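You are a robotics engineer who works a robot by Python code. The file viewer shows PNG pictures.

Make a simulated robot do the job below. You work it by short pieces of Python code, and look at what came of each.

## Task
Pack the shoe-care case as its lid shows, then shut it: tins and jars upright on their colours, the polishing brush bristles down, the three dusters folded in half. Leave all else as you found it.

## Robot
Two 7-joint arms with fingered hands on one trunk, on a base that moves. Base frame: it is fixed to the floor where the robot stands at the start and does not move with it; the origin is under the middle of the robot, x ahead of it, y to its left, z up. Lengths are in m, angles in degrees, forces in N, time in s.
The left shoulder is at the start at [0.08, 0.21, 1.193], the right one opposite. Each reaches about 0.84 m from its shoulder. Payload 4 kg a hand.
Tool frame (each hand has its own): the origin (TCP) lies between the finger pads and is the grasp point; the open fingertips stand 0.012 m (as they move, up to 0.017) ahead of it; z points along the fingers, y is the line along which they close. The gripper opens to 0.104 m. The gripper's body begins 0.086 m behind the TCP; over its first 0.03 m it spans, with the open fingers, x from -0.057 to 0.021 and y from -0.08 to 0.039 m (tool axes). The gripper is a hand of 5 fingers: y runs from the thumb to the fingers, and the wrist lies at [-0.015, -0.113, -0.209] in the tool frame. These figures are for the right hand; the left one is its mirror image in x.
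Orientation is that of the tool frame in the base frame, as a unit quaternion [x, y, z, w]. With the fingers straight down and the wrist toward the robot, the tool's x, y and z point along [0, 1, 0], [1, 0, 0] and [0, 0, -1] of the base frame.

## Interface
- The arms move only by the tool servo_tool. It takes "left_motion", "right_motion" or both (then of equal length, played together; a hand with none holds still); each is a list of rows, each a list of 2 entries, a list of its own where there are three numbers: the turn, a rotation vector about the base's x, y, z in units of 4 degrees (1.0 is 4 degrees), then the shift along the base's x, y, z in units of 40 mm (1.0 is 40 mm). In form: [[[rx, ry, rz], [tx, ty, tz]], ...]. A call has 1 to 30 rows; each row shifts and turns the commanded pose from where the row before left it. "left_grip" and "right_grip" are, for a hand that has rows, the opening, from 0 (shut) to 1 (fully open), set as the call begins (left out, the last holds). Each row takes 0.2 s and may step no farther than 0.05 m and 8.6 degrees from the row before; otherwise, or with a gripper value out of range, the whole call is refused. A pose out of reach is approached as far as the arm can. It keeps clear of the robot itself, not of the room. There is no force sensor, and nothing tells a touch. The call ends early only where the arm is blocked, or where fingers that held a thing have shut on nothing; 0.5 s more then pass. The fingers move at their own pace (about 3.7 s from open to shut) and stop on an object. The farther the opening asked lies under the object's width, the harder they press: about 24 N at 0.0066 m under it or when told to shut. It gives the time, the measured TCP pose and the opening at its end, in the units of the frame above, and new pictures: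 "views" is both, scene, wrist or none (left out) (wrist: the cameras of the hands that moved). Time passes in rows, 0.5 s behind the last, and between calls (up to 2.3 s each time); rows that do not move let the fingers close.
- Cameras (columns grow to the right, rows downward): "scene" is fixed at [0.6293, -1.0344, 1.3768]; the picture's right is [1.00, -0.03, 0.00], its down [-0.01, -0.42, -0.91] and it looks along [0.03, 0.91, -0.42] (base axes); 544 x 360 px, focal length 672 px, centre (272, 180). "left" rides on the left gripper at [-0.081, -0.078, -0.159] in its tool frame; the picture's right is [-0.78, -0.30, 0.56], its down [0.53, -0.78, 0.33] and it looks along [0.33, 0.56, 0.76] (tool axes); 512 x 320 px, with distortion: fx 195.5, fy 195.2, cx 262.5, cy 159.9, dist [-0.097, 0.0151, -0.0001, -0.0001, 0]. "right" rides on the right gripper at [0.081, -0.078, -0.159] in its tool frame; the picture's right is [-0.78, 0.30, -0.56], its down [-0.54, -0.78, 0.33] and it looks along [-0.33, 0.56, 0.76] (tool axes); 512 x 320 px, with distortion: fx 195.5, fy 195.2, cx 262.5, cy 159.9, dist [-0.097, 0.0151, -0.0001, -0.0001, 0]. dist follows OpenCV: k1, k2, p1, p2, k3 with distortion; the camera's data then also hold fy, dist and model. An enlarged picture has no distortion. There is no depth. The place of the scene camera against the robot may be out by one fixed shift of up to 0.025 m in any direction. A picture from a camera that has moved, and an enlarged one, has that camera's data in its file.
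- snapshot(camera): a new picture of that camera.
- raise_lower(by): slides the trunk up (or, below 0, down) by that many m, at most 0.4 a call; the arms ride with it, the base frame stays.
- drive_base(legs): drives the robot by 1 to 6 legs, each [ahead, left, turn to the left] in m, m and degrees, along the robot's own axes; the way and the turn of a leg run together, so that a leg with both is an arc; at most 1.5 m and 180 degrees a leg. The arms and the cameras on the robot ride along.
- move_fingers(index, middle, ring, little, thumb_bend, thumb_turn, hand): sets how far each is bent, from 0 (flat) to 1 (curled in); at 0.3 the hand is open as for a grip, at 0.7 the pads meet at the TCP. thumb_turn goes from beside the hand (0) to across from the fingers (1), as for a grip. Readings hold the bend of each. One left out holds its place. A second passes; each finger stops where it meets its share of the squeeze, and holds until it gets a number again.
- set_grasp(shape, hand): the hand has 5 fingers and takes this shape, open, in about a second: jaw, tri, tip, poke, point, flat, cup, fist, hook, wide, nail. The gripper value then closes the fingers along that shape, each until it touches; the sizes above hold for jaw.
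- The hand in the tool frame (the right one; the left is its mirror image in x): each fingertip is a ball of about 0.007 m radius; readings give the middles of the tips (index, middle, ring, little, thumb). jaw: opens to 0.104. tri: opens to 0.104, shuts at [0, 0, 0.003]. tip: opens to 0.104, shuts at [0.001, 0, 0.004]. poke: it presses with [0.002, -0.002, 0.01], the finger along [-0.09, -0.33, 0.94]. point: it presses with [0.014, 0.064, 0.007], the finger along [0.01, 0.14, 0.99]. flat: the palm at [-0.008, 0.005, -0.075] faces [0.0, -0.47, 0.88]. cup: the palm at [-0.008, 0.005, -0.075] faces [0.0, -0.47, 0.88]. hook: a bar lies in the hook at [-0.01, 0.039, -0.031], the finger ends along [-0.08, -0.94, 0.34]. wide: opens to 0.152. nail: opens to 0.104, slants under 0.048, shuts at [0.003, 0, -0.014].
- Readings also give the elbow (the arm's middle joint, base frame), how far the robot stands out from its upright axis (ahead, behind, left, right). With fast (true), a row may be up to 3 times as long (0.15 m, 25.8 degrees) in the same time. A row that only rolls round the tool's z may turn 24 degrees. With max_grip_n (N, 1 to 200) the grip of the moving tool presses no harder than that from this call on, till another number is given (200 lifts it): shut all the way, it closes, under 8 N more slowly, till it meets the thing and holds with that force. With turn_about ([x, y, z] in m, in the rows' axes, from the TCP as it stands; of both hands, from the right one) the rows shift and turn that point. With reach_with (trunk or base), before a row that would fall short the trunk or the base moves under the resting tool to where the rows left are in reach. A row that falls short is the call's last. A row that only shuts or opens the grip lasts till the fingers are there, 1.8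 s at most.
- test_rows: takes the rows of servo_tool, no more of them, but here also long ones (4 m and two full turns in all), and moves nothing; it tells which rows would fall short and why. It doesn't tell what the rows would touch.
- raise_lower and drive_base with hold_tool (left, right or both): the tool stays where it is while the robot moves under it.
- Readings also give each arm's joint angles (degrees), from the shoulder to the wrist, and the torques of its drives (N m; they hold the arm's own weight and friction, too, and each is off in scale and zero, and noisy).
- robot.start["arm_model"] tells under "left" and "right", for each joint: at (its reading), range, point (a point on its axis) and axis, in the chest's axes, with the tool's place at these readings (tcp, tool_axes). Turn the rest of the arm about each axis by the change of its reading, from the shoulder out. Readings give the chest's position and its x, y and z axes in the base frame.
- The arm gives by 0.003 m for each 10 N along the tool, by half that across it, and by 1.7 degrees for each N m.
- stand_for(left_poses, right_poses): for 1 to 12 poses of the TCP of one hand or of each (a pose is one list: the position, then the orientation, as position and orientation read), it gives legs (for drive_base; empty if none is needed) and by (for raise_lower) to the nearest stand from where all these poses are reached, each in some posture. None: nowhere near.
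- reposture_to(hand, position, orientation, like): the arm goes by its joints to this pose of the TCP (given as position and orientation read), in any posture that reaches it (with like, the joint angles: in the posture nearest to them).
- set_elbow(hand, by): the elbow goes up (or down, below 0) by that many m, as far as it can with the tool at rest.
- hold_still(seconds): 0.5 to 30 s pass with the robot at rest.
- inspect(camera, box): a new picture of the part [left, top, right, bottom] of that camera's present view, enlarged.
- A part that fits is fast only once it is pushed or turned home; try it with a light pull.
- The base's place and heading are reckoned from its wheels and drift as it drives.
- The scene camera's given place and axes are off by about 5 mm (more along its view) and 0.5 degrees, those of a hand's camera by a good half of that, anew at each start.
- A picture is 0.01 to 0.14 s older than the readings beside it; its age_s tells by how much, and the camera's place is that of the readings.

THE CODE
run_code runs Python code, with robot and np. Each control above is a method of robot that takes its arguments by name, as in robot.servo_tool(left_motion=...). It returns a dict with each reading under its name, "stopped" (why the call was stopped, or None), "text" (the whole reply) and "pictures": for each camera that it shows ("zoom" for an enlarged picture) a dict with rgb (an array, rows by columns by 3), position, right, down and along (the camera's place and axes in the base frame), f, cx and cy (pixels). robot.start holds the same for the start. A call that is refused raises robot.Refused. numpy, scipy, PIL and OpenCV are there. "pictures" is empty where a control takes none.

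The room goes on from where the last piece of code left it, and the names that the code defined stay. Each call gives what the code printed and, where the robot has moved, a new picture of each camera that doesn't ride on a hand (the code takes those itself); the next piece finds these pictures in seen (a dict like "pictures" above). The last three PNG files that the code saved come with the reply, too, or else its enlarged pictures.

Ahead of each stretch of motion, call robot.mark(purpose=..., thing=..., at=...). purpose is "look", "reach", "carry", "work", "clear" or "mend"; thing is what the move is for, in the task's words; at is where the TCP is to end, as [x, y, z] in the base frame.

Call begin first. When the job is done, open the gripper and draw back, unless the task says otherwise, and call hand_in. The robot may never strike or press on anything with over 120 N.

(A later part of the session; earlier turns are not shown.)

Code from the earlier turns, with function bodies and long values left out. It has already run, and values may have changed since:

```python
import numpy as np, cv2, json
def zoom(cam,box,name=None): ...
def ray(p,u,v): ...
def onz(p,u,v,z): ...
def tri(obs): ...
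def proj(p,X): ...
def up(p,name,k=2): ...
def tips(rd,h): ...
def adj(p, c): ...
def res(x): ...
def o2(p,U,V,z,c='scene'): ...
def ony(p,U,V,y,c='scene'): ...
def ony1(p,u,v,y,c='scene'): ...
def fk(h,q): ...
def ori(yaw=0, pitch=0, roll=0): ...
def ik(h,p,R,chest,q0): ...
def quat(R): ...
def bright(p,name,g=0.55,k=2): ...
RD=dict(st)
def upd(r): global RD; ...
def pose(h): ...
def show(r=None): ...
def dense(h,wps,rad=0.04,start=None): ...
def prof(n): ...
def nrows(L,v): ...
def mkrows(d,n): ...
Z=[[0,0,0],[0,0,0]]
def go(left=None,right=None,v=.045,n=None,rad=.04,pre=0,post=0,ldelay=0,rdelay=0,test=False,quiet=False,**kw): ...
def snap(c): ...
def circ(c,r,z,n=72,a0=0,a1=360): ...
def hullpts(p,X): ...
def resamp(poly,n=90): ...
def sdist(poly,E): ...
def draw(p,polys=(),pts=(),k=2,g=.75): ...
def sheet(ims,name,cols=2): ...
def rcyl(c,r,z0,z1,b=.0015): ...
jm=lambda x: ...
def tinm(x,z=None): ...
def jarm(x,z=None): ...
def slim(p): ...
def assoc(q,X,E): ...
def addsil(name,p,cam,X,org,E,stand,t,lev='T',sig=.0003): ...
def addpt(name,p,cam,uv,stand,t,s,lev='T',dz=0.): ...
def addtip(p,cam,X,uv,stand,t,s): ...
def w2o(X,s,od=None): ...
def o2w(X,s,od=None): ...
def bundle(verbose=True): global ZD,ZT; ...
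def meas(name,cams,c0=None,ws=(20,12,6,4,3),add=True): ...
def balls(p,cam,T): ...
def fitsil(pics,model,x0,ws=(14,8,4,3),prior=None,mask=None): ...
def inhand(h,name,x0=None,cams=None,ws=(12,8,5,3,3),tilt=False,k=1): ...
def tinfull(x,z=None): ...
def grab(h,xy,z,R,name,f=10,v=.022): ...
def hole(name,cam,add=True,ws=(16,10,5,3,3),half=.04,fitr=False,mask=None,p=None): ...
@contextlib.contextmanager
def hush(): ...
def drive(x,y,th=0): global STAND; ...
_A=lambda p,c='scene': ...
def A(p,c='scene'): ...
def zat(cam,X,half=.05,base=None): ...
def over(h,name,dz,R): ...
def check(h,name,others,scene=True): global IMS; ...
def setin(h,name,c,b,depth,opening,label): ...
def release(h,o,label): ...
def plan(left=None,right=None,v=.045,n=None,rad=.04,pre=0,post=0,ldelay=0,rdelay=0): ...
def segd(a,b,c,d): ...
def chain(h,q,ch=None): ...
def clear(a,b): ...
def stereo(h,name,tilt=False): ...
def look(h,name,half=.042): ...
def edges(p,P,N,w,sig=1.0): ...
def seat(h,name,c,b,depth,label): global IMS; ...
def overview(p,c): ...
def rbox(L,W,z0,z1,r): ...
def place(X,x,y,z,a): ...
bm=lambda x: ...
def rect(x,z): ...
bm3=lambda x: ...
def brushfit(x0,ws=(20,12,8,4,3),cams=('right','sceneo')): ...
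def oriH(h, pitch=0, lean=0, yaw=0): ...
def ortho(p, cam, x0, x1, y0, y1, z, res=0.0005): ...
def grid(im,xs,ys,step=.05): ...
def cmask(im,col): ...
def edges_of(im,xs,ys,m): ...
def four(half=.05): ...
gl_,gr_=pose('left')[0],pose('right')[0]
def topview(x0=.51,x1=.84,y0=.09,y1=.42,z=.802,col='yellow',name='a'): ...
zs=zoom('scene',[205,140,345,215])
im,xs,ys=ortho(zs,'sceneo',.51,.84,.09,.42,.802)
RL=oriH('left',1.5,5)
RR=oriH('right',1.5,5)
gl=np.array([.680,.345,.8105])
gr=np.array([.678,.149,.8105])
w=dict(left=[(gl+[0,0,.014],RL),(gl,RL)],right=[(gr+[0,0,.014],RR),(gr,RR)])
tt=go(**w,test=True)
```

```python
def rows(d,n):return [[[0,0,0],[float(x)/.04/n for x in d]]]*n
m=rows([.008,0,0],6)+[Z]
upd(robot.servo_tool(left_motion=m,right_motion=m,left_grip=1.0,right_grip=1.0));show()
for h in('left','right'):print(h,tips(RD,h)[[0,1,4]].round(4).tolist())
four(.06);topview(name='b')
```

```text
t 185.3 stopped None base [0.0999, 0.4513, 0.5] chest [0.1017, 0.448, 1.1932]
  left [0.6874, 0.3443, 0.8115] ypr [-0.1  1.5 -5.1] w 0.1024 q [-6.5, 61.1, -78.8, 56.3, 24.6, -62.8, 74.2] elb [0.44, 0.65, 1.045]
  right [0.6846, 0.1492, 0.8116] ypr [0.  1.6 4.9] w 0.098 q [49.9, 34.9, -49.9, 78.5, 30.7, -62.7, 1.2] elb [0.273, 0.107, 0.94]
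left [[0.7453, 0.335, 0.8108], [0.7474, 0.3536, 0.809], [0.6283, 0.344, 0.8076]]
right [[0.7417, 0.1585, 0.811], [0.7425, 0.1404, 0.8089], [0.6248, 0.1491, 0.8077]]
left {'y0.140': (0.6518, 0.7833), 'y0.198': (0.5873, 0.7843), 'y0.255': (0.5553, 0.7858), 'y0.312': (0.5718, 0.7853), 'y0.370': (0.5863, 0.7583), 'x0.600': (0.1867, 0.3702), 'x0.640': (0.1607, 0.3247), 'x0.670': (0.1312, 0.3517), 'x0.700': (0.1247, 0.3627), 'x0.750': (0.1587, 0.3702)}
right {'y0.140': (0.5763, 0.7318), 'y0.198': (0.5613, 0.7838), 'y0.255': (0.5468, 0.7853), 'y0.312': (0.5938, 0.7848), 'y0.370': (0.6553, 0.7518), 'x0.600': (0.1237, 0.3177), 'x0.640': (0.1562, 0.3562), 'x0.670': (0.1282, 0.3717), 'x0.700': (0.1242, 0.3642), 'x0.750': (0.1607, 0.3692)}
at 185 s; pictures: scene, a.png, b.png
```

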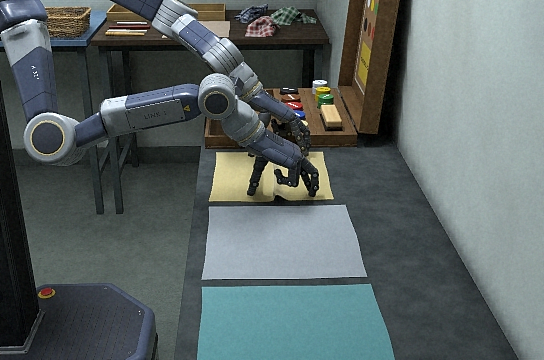

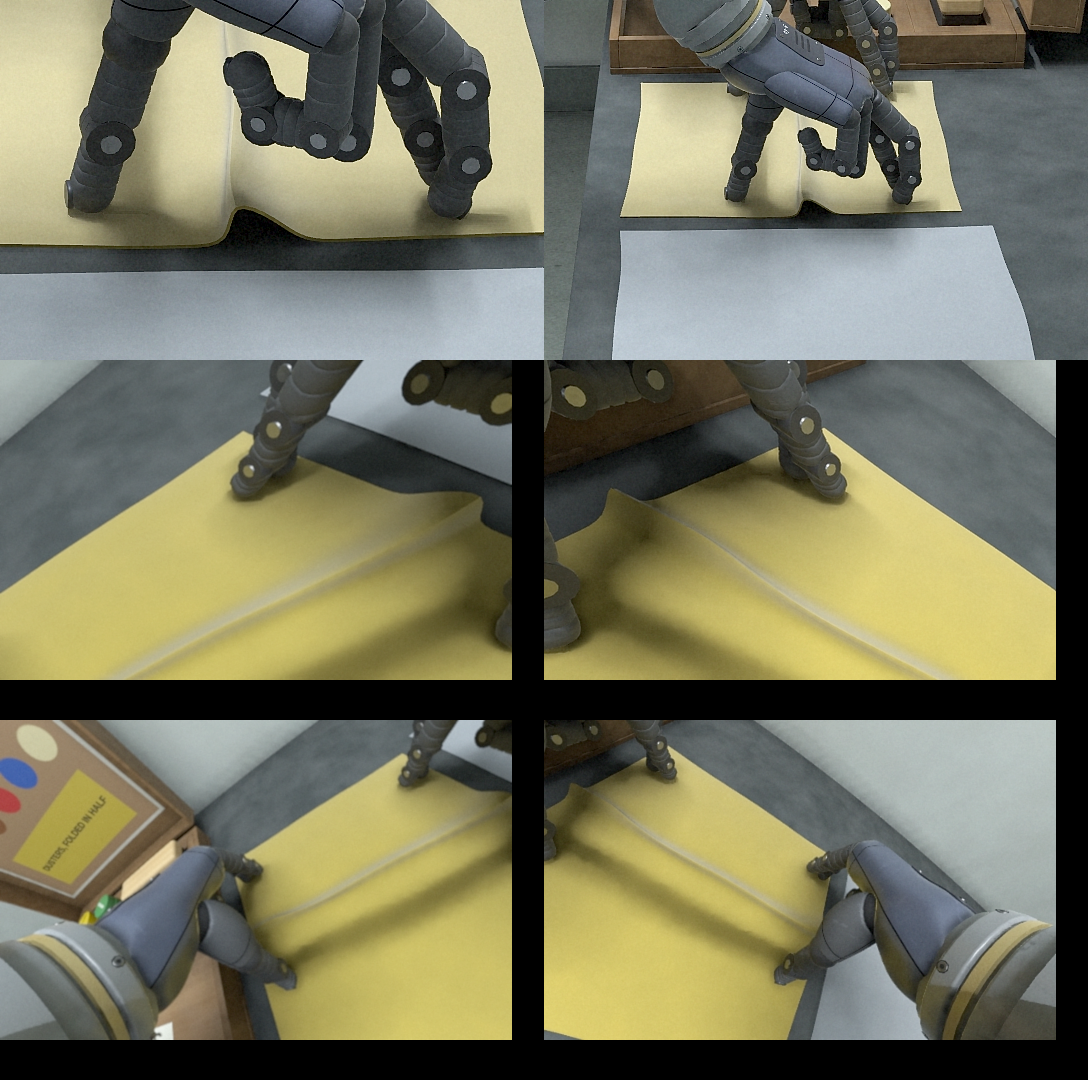

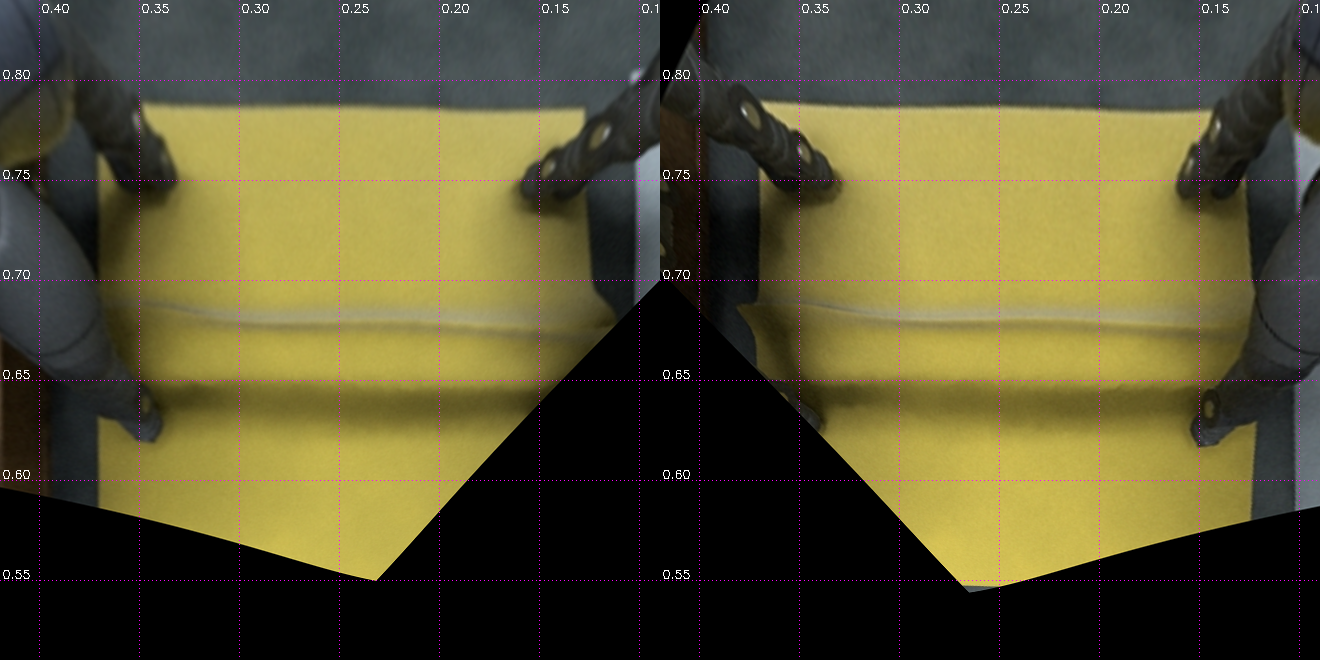

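```python
def scene_edges(col,ys_,z=.802,box=None,x0=.49,x1=.84,name=None):
    yc=np.mean(ys_);zs=zat('sceneo',[.67,yc,z],.105)
    im,xs,ys=ortho(zs,'sceneo',x0,x1,min(ys_)-.05,max(ys_)+.05,z)
    h=cv2.cvtColor(cv2.GaussianBlur(im,(0,0),1),cv2.COLOR_RGB2HSV).astype(int)
    m={'yellow':(h[...,0]>15)&(h[...,0]<38)&(h[...,1]>50)&(h[...,2]>110),'grey':(h[...,2]>125)&(h[...,1]<70),'teal':(h[...,0]>80)&(h[...,0]<104)&(h[...,1]>65)&(h[...,2]>90)}[col]
    out=[]
    for y in ys_:
        i=np.where(m[:,int(np.argmin(abs(ys-y)))])[0];out.append((float(xs[i[-1]].round(4)),float(xs[i[0]].round(4))))
    if name:sheet([grid(im,xs,ys),draw(zs,k=1)],name,2)
    return out
print('edges',scene_edges('yellow',[.345,.149]))
gl=np.array([.666,.345,.8105]);gr=np.array([.664,.149,.8105])
pl,pr=pose('left')[0],pose('right')[0]
robot.mark(purpose='reach',thing='yellow duster',at=gl.tolist())
go(left=[(pl+[0,0,.007],RL),(gl+[0,0,.008],RL)],right=[(pr+[0,0,.007],RR),(gr+[0,0,.008],RR)],n=4,rad=.002,quiet=True)
go(left=[(gl,RL)],right=[(gr,RR)],n=3,pre=4,left_grip=.68,right_grip=.68)
for h in('left','right'):print(h,tips(RD,h)[[0,1,4]].round(4).tolist())
print('edges',scene_edges('yellow',[.345,.149]))
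robot.mark(purpose='work',thing='yellow duster',at=gl.tolist())
upd(robot.servo_tool(left_motion=[Z],right_motion=[Z],left_grip=.3,right_grip=.3));show()
for h in('left','right'):print(h,tips(RD,h)[[0,1,4]].round(4).tolist())
print('edges',scene_edges('yellow',[.345,.149],name='b'))
four(.04)
```

```text
edges [(0.5478, 0.7858), (0.5433, 0.7838)]
t 188.8 stopped None base [0.0999, 0.4513, 0.5] chest [0.102, 0.4484, 1.1941]
  left [0.6661, 0.3457, 0.8129] ypr [ 0.2  1.4 -5. ] w 0.0708 q [-4.9, 60.1, -80.7, 61.8, 23.2, -66.3, 77.3] elb [0.438, 0.658, 1.042]
  right [0.6637, 0.1488, 0.8128] ypr [0.1 1.5 5. ] w 0.0712 q [53.4, 31.3, -50.3, 83.4, 29.6, -64.9, -0.4] elb [0.255, 0.114, 0.931]
left [[0.7083, 0.337, 0.8109], [0.7083, 0.3554, 0.8087], [0.6218, 0.3451, 0.8087]]
right [[0.7061, 0.1585, 0.8107], [0.7056, 0.1397, 0.8099], [0.6203, 0.1486, 0.8088]]
edges [(0.5478, 0.7863), (0.5433, 0.7843)]
t 190.9 stopped stopped in row 1 (left hand): the held thing left the tool; the commanded pose is now the measured one base [0.0999, 0.4513, 0.5] chest [0.1024, 0.4481, 1.194]
  left [0.667, 0.346, 0.8135] ypr [ 0.1  1.5 -4.8] w 0.0328 q [-4.8, 60.2, -80.6, 61.9, 23.2, -66.4, 77.2] elb [0.438, 0.659, 1.042]
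  right [0.6639, 0.149, 0.8133] ypr [0.  1.6 4.9] w 0.0124 q [53.4, 31.1, -50.3, 83.7, 29.4, -64.8, -0.3] elb [0.255, 0.115, 0.931]
left [[0.6905, 0.3372, 0.8108], [0.6917, 0.3549, 0.8089], [0.6418, 0.3448, 0.8091]]
right [[0.6704, 0.1581, 0.8116], [0.6733, 0.1408, 0.8101], [0.6493, 0.1495, 0.8112]]
edges [(0.5553, 0.7648), (0.5798, 0.7588)]
at 191 s; pictures: scene, b.png, a.png
```

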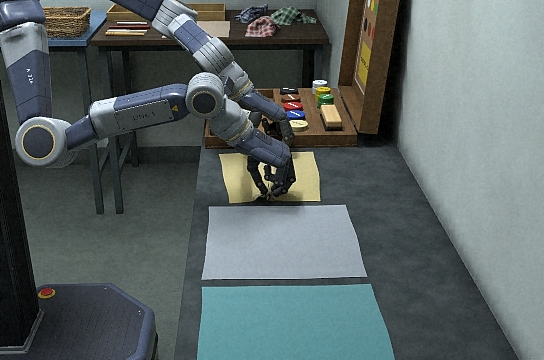

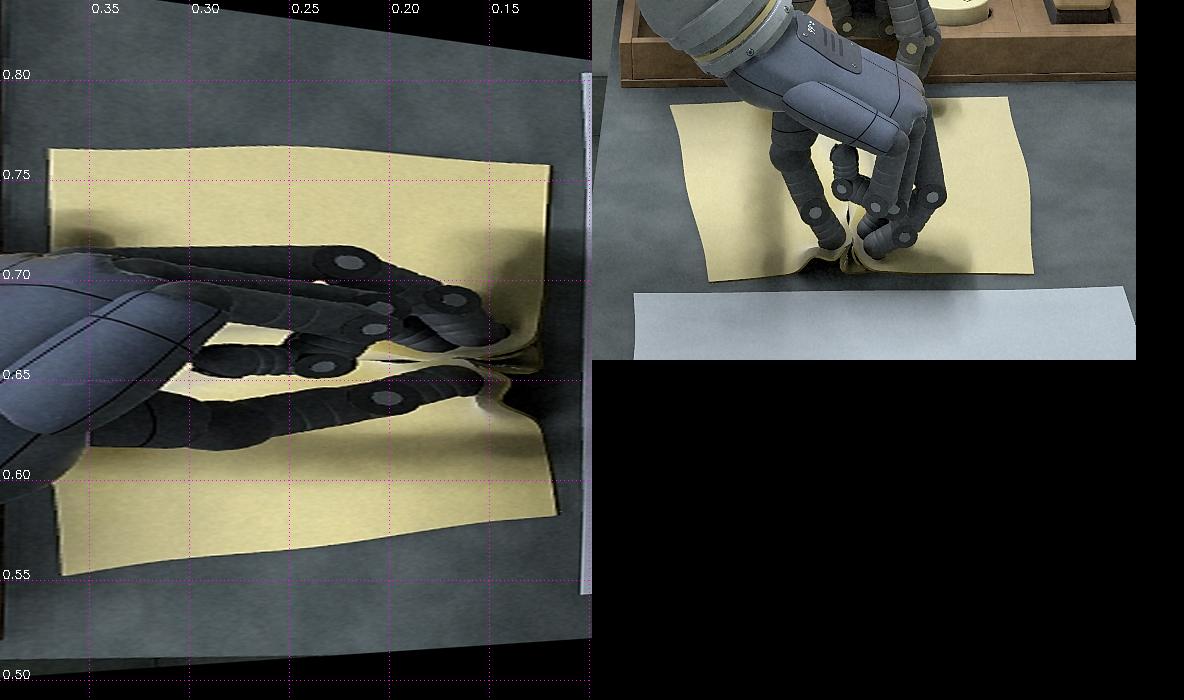

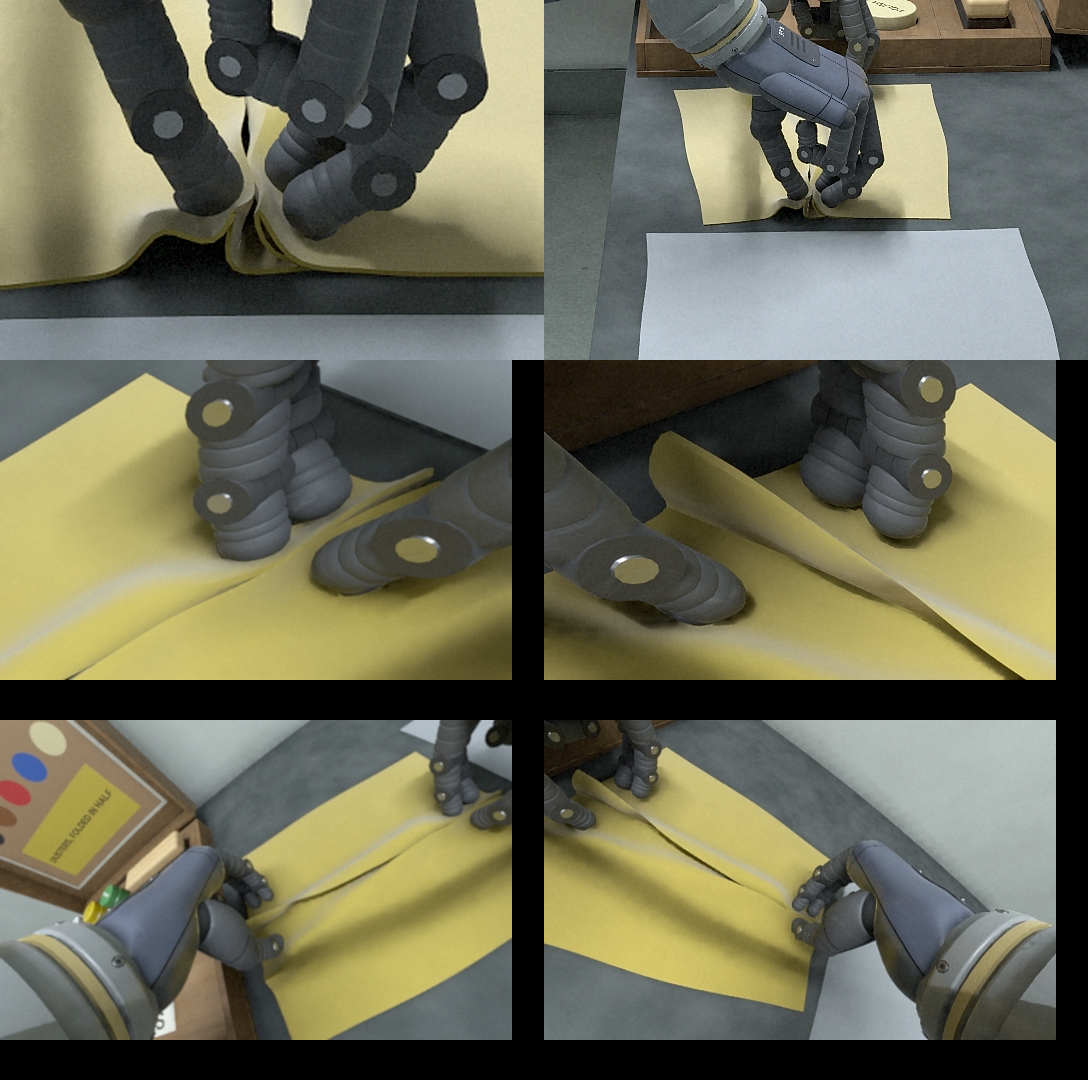

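```python
s_=robot.snapshot(camera='scene');print(s_['text'][:1500])
upd(s_);show()
gl_,gr_=pose('left')[0],pose('right')[0]
sheet([draw(zat('sceneo',gr_+[0,-.015,0],.028))],'a',1)
sheet([draw(zat('left',gr_,.035)),draw(zat('right',gl_,.035))],'b',1)
print('edges',scene_edges('yellow',[.345,.25,.149]))
```

```text
taken
t 190.9 stopped stopped in row 1 (left hand): the held thing left the tool; the commanded pose is now the measured one base [0.0999, 0.4513, 0.5] chest [0.1024, 0.4481, 1.194]
  left [0.667, 0.346, 0.8135] ypr [ 0.1  1.5 -4.8] w 0.0328 q [-4.8, 60.2, -80.6, 61.9, 23.2, -66.4, 77.2] elb [0.438, 0.659, 1.042]
  right [0.6639, 0.149, 0.8133] ypr [0.  1.6 4.9] w 0.0124 q [53.4, 31.1, -50.3, 83.7, 29.4, -64.8, -0.3] elb [0.255, 0.115, 0.931]
edges [(0.5553, 0.7648), (0.5658, 0.7663), (0.5793, 0.7588)]
at 191 s; pictures: a.png, b.png
```

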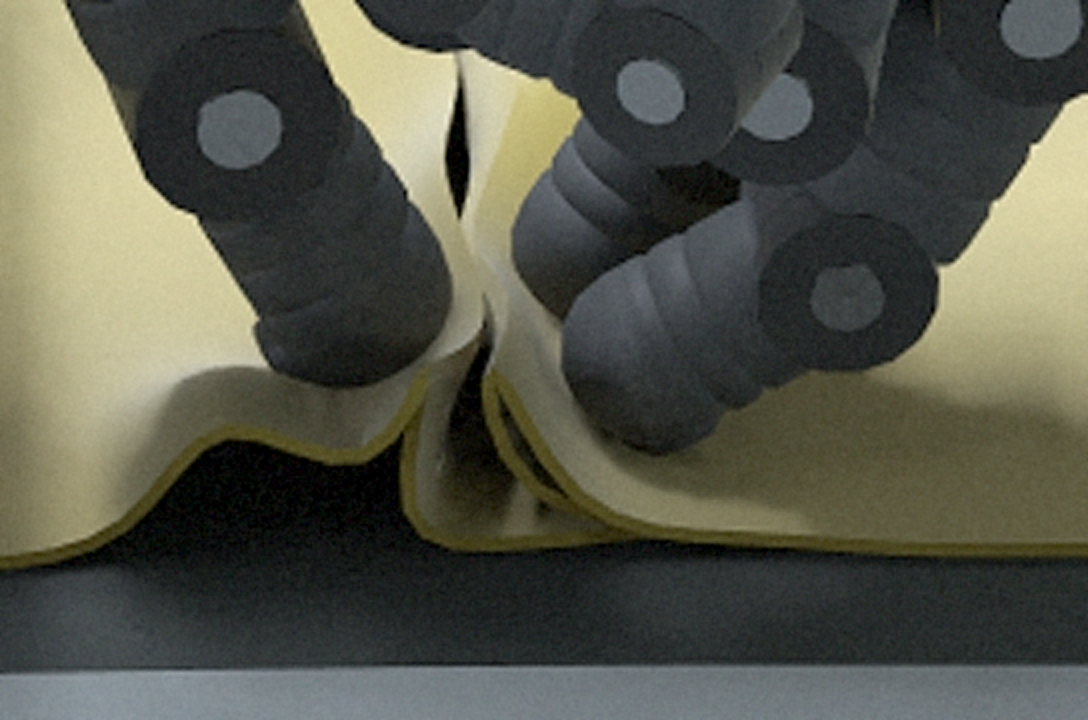

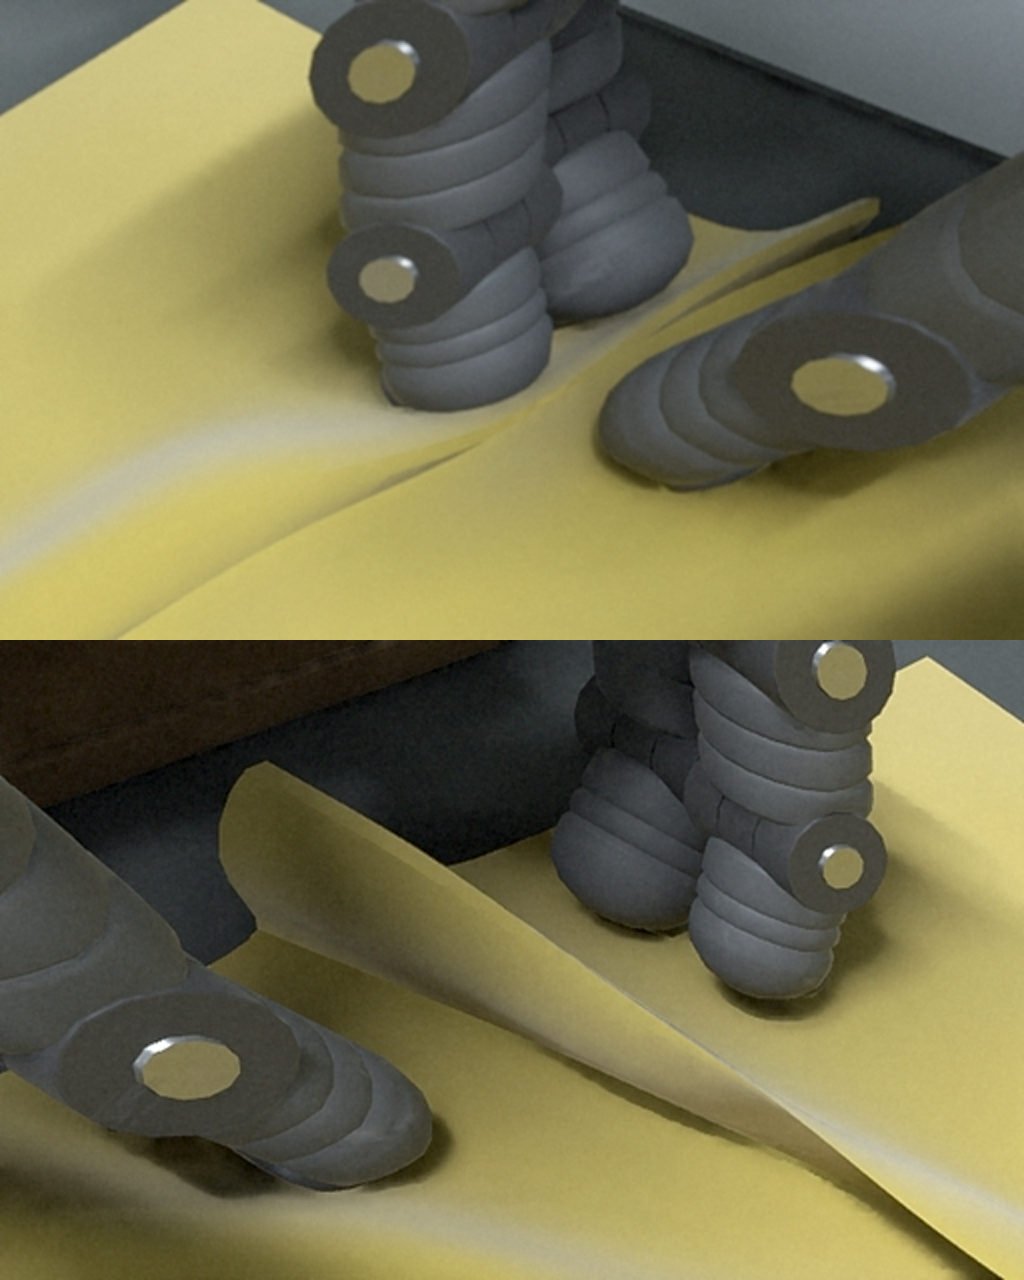

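```python
pl,Rl=pose('left')
robot.mark(purpose='work',thing='yellow duster',at=pl.round(3).tolist())
m=plan(left=[(pl+[0,0,-.0015],oriH('left',3.2,5))],n=1)['left_motion']
upd(robot.servo_tool(left_motion=m+[Z]*6,right_motion=[Z]*7,left_grip=.01,right_grip=.01,max_grip_n=9));show()
for h in('left','right'):print(h,np.array(RD[h+'_fingertips'])[[0,1,4]].tolist(),RD[h+'_bend'])
print('edges',scene_edges('yellow',[.345,.25,.149]))
gl_,gr_=pose('left')[0],pose('right')[0]
sheet([draw(zat('sceneo',gr_+[0,-.015,0],.028))],'a',1)
sheet([draw(zat('left',gr_,.035)),draw(zat('right',gl_,.035))],'b',1)
```

```text
t 192.8 stopped None base [0.0999, 0.4513, 0.5] chest [0.1016, 0.4485, 1.194]
  left [0.6655, 0.3453, 0.8137] ypr [ 0.1  3.2 -5.1] w 0.0332 q [-4.4, 59.5, -81.4, 63.1, 21.0, -66.1, 78.8] elb [0.436, 0.661, 1.039]
  right [0.6634, 0.1491, 0.8137] ypr [0.  1.6 4.9] w 0.006 q [53.3, 31.2, -50.3, 83.6, 29.4, -64.9, -0.3] elb [0.255, 0.115, 0.931]
left [[-0.0085, 0.0234, 0.0041], [0.0095, 0.0229, 0.0038], [0.0013, -0.0241, 0.0035]] [0.58, 0.58, 0.95, 0.96, 0.57, 1.0]
right [[0.0084, 0.0042, 0.0039], [-0.0089, 0.0056, 0.003], [0.0004, -0.0128, 0.0016]] [0.71, 0.71, 1.0, 1.0, 0.65, 1.0]
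edges [(0.5553, 0.7658), (0.5663, 0.7643), (0.5798, 0.7548)]
at 194 s; pictures: scene, a.png, b.png
```

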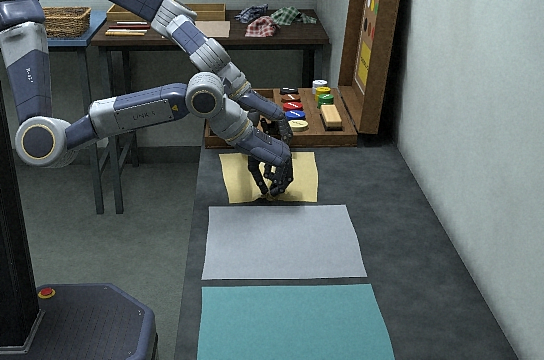

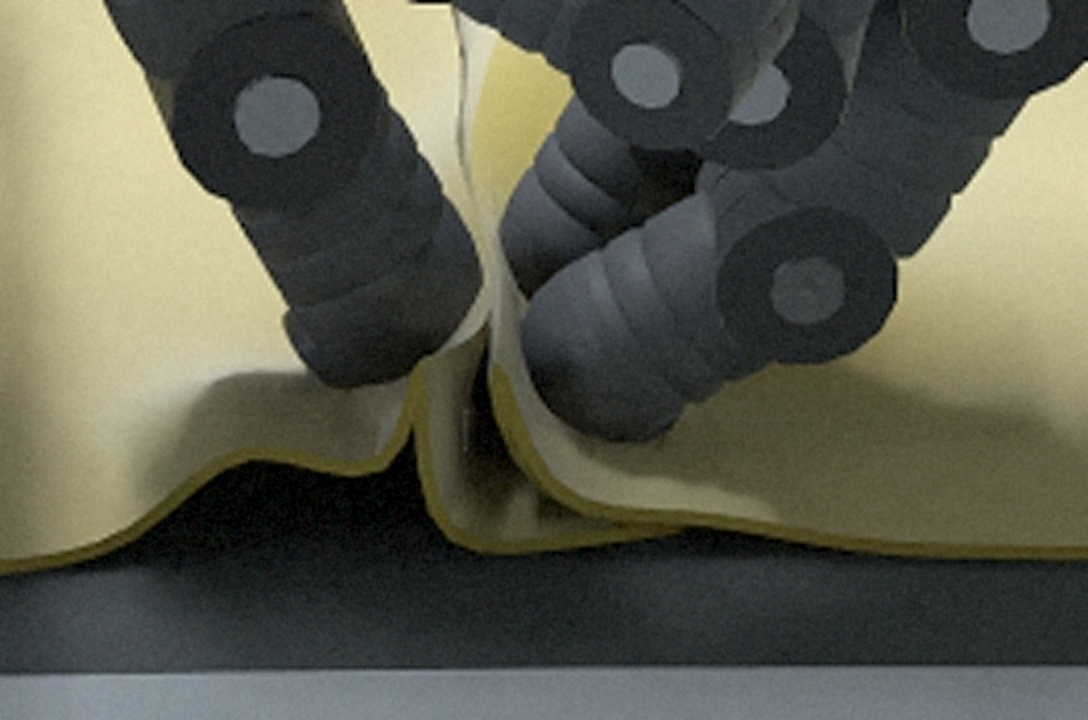

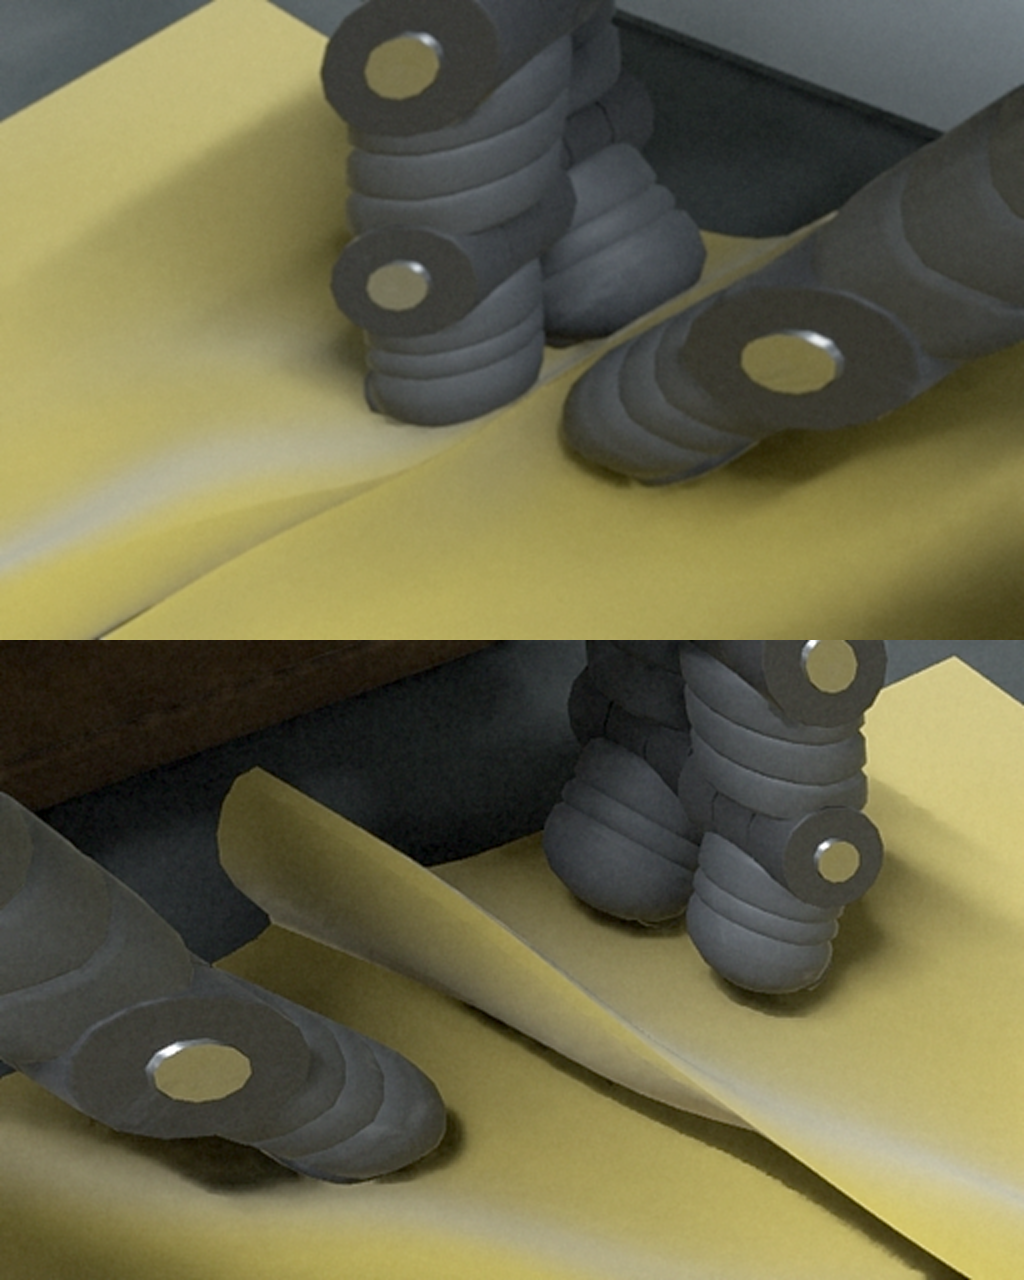

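```python
upd(robot.servo_tool(left_motion=rows([0,0,.0008],1)+[Z]*7,left_grip=.02,max_grip_n=16));show()
for h in('left','right'):print(h,np.array(RD[h+'_fingertips'])[[0,1,4]].tolist(),RD[h+'_bend'])
print('edges',scene_edges('yellow',[.345,.25,.149]))
gl_,gr_=pose('left')[0],pose('right')[0]
sheet([draw(zat('right',gl_,.035)),draw(zat('left',gl_,.035))],'b',1)
```

```text
t 199.8 stopped None base [0.0999, 0.4513, 0.5] chest [0.1019, 0.4483, 1.194]
  left [0.6669, 0.3453, 0.8142] ypr [ 0.1  3.2 -5.2] w 0.0 q [-4.3, 59.5, -81.4, 63.0, 20.7, -66.0, 79.0] elb [0.436, 0.661, 1.039]
  right [0.6638, 0.1494, 0.8142] ypr [0.  1.7 4.9] w 0.0024 q [53.3, 31.2, -50.3, 83.7, 29.5, -64.9, -0.2] elb [0.255, 0.115, 0.931]
left [[-0.0079, 0.0042, 0.0044], [0.0078, 0.0027, 0.0027], [-0.0009, -0.0113, 0.0028]] [0.69, 0.71, 1.0, 1.0, 0.67, 1.0]
right [[0.0094, 0.0022, 0.004], [-0.0086, 0.0043, 0.0026], [0.001, -0.0126, 0.003]] [0.7, 0.71, 1.0, 1.0, 0.66, 1.0]
edges [(0.5553, 0.7613), (0.5658, 0.7623), (0.5793, 0.7528)]
at 200 s; pictures: scene, b.png
```

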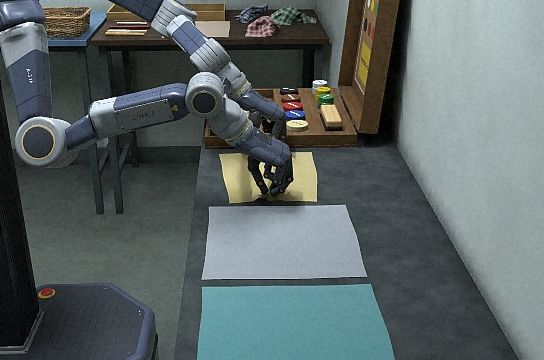

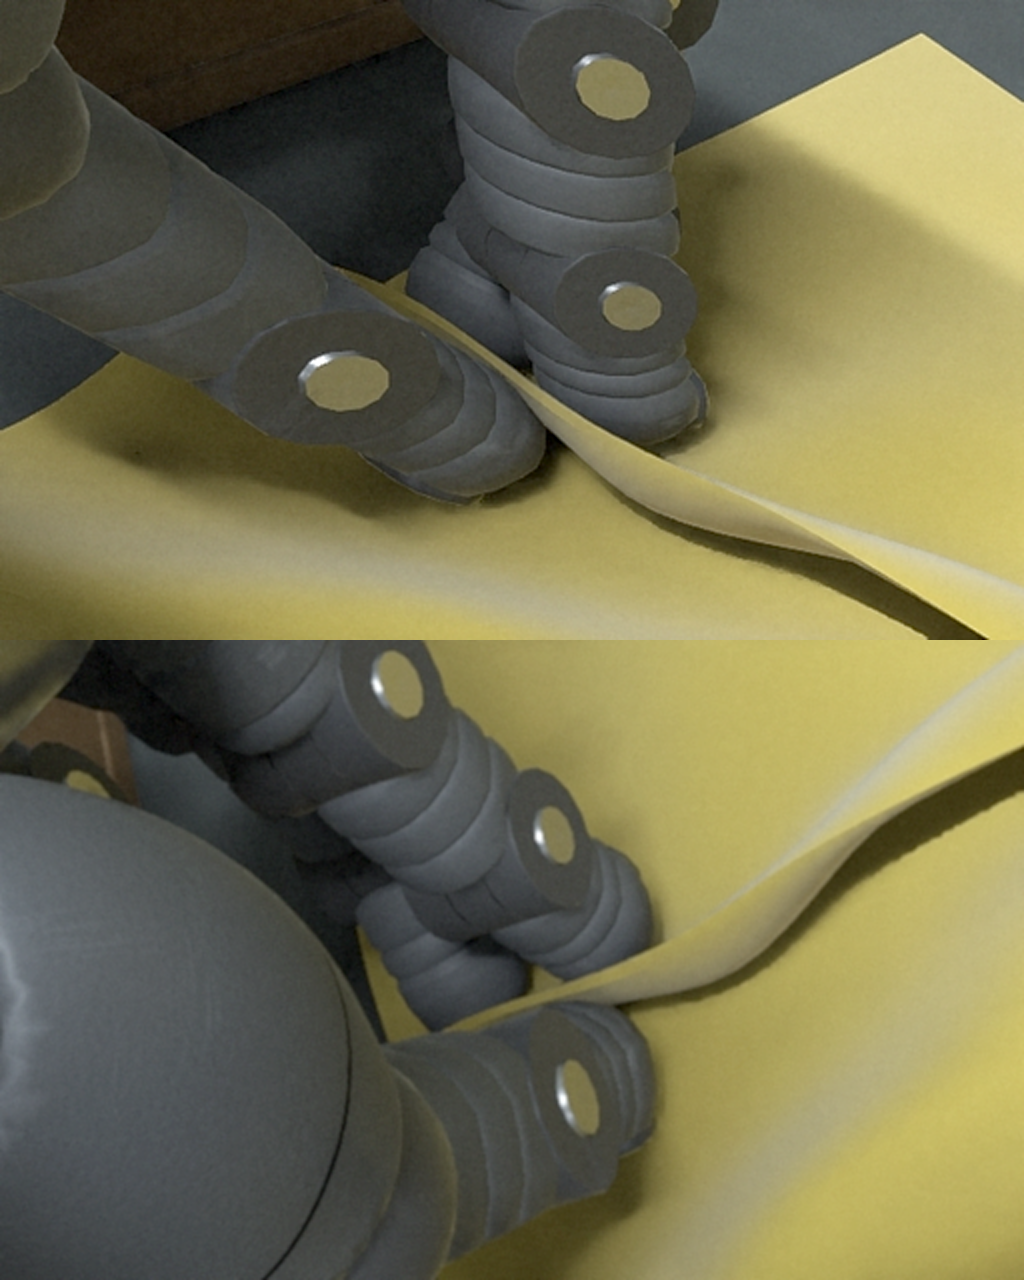

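```python
robot.mark(purpose='carry',thing='yellow duster',at=(gl_+[0,0,.13]).round(3).tolist())
go(left=[gl_+[0,0,.05]],right=[gr_+[0,0,.05]],v=.012)
for h in('left','right'):print(h,np.array(RD[h+'_fingertips'])[[0,1,4]].tolist())
four(.05)
```

```text
t 202.0 stopped None base [0.0999, 0.4513, 0.5] chest [0.1028, 0.4479, 1.1931]
  left [0.6666, 0.3457, 0.8628] ypr [ 0.1  3.2 -5.1] w 0.0 q [-3.1, 63.8, -79.2, 68.4, 24.4, -72.3, 76.8] elb [0.446, 0.666, 1.057]
  right [0.6635, 0.1491, 0.8611] ypr [0.1 1.5 5. ] w 0.0024 q [52.2, 35.4, -48.1, 88.5, 31.0, -72.6, 2.8] elb [0.269, 0.102, 0.941]
left [[-0.0085, -0.0006, 0.0033], [0.0081, 0.003, 0.0042], [-0.0011, -0.0141, 0.0043]]
right [[0.0094, 0.0022, 0.004], [-0.0086, 0.0043, 0.0026], [0.0012, -0.0121, 0.002]]
at 202 s; pictures: scene, a.png
```

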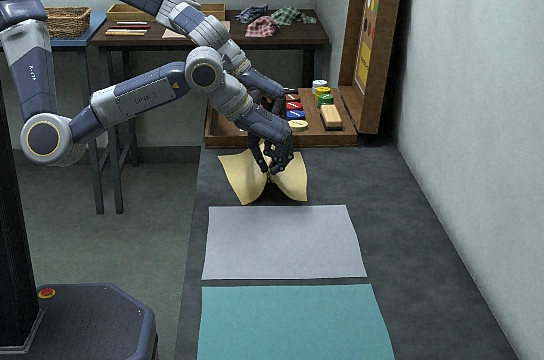

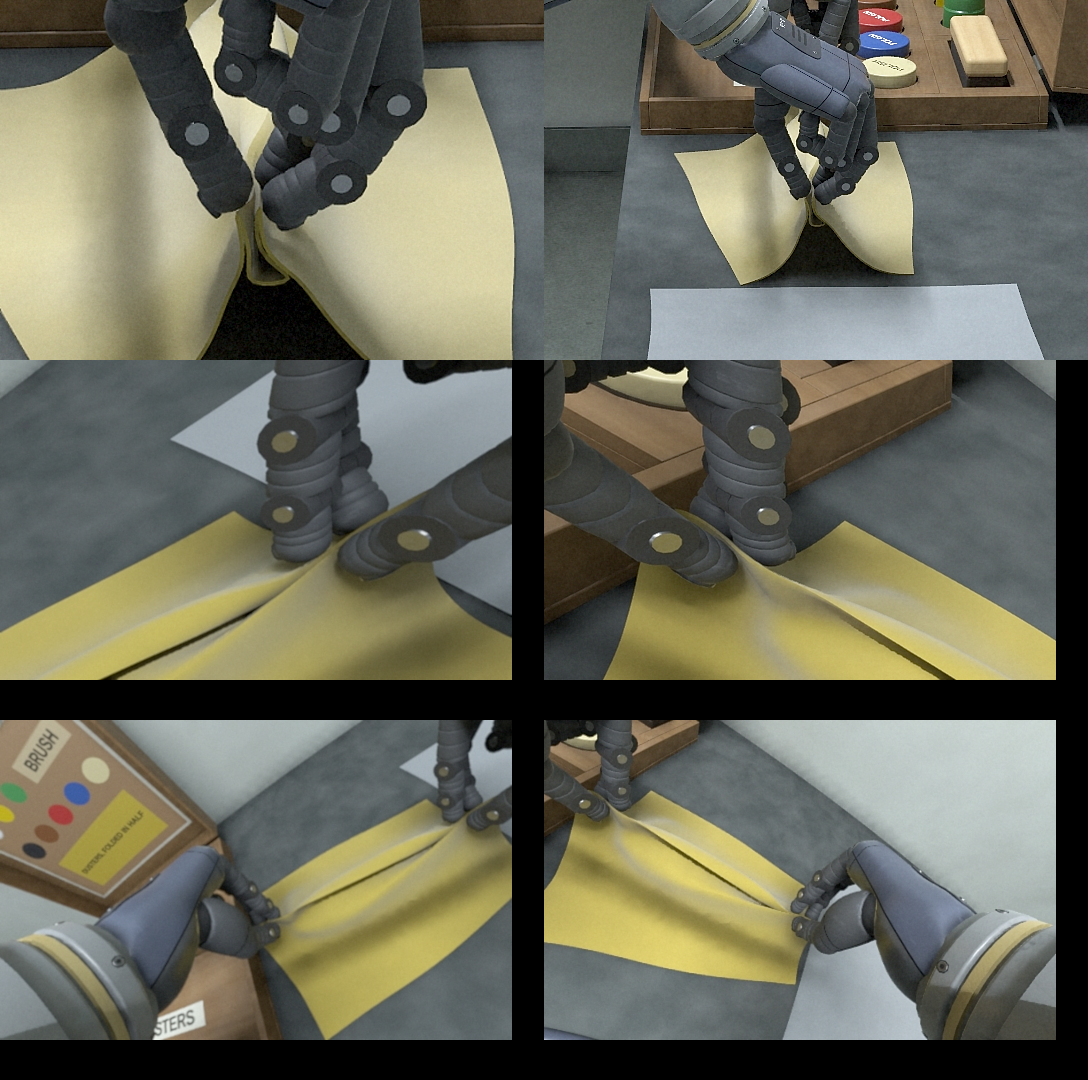

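```python
RL=oriH('left',1.5,5);RR=oriH('right',1.5,5)
pl,pr=pose('left')[0],pose('right')[0]
tl=np.array([.705,pl[1]-.002,.8165]);tr=np.array([.684,pr[1],.8165])
robot.mark(purpose='mend',thing='yellow duster',at=tl.round(3).tolist())
go(left=[((.69,tl[1],.848),RL),(tl,RL)],right=[((.676,tr[1],.848),RR),(tr,RR)],v=.016,quiet=True)
upd(robot.servo_tool(left_motion=[Z],right_motion=[Z],left_grip=.37,right_grip=.37));show()
go(left=[(tl+[0,0,.026],RL),(tl+[-.045,0,.03],RL)],right=[(tr+[0,0,.026],RR),(tr+[-.03,0,.03],RR)],v=.025,rad=.012)
print('edges',scene_edges('yellow',[.345,.25,.149],name='b'))
four(.05)
```

```text
t 205.3 stopped None base [0.0999, 0.4513, 0.5] chest [0.1028, 0.4479, 1.1931]
  left [0.705, 0.3435, 0.8155] ypr [ 0.2  1.7 -4.8] w 0.042 q [-8.4, 62.5, -77.2, 51.8, 25.7, -61.3, 72.0] elb [0.442, 0.641, 1.051]
  right [0.6842, 0.1491, 0.8173] ypr [0.  1.5 5. ] w 0.0388 q [49.2, 34.6, -48.1, 79.5, 30.3, -64.2, 0.7] elb [0.274, 0.11, 0.939]
t 206.8 stopped None base [0.0999, 0.4513, 0.5] chest [0.1028, 0.448, 1.1942]
  left [0.6603, 0.344, 0.8463] ypr [-0.3  1.7 -5.3] w 0.0376 q [-3.4, 62.0, -79.3, 67.2, 24.4, -70.8, 76.4] elb [0.442, 0.665, 1.05]
  right [0.6543, 0.1489, 0.8467] ypr [0.1 1.5 5. ] w 0.0388 q [54.4, 32.5, -49.6, 89.2, 30.0, -71.0, 1.4] elb [0.256, 0.109, 0.934]
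edges [(0.5758, 0.7348), (0.5853, 0.7398), (0.6008, 0.7328)]
at 207 s; pictures: scene, b.png, a.png
```

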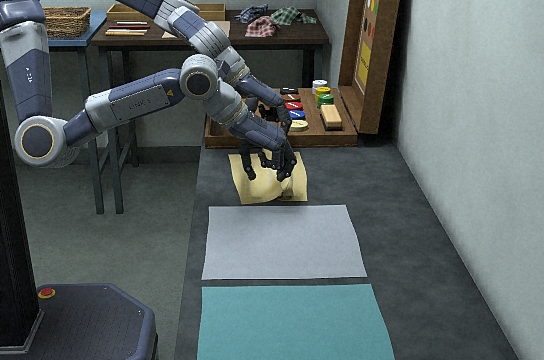

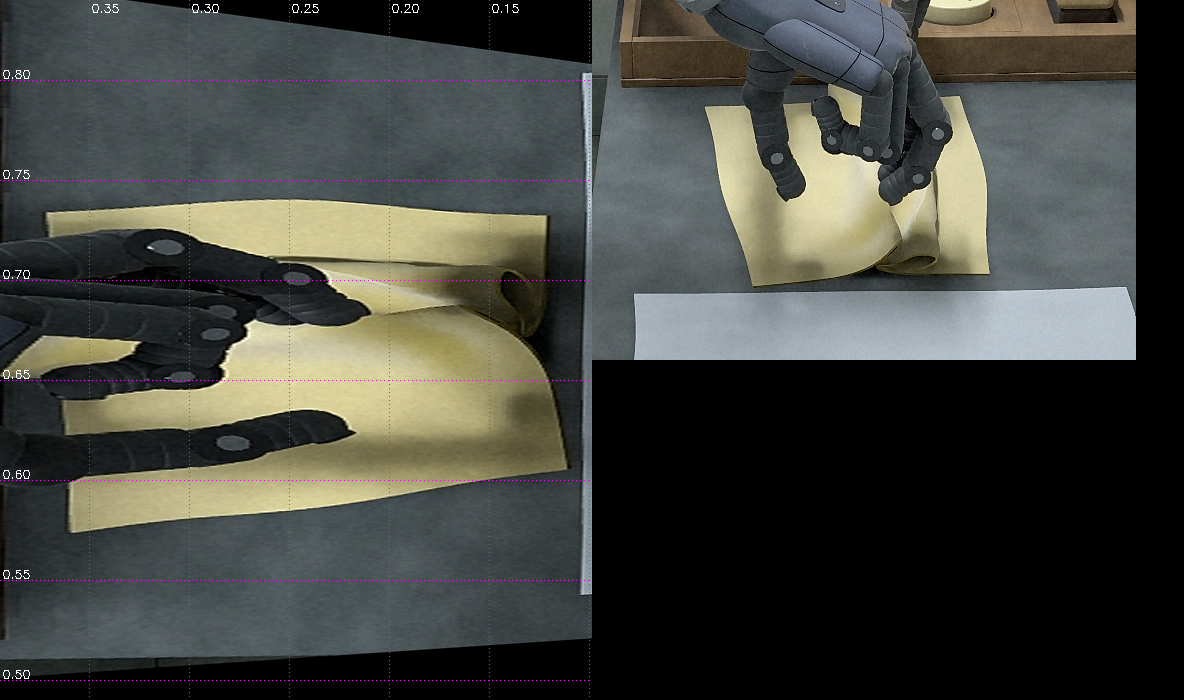

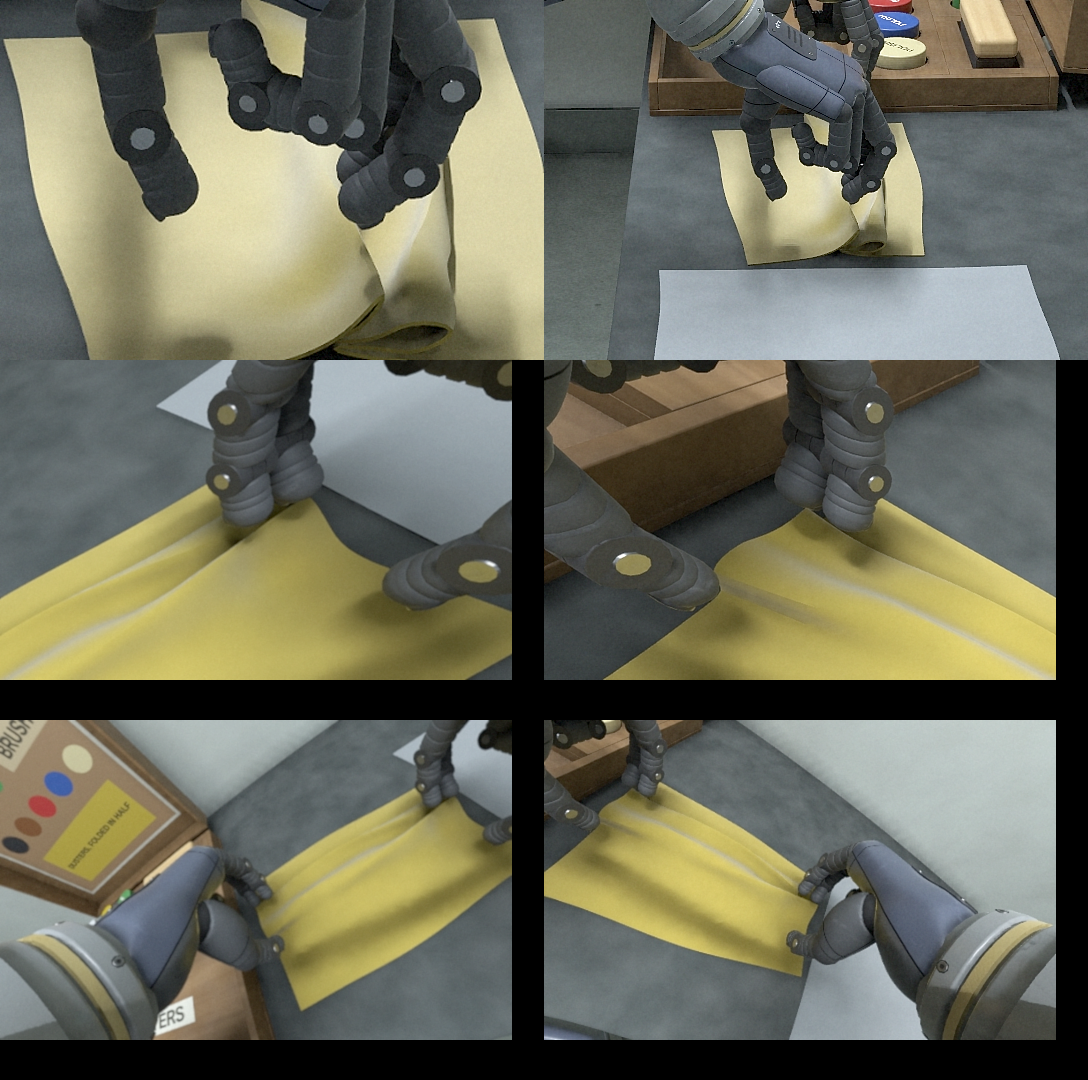

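```python
topview(.53,.77,.08,.40)
```

```text
left {'y0.130': (0.6418, 0.7328), 'y0.185': (0.5948, 0.7363), 'y0.240': (0.5863, 0.7408), 'y0.295': (0.5818, 0.7393), 'y0.350': (0.5748, 0.6943), 'x0.600': (0.1562, 0.3592), 'x0.640': (0.1377, 0.3508), 'x0.670': (0.1202, 0.3703), 'x0.700': (0.1467, 0.3422)}
right {'y0.130': (0.6033, 0.6968), 'y0.185': (0.5943, 0.7363), 'y0.240': (0.5858, 0.7403), 'y0.295': (0.5813, 0.7388), 'y0.350': (0.5818, 0.7348), 'x0.600': (0.1542, 0.3592), 'x0.640': (0.1297, 0.3612), 'x0.670': (0.1207, 0.3753), 'x0.700': (0.1487, 0.3608)}
at 207 s; pictures: a.png
```

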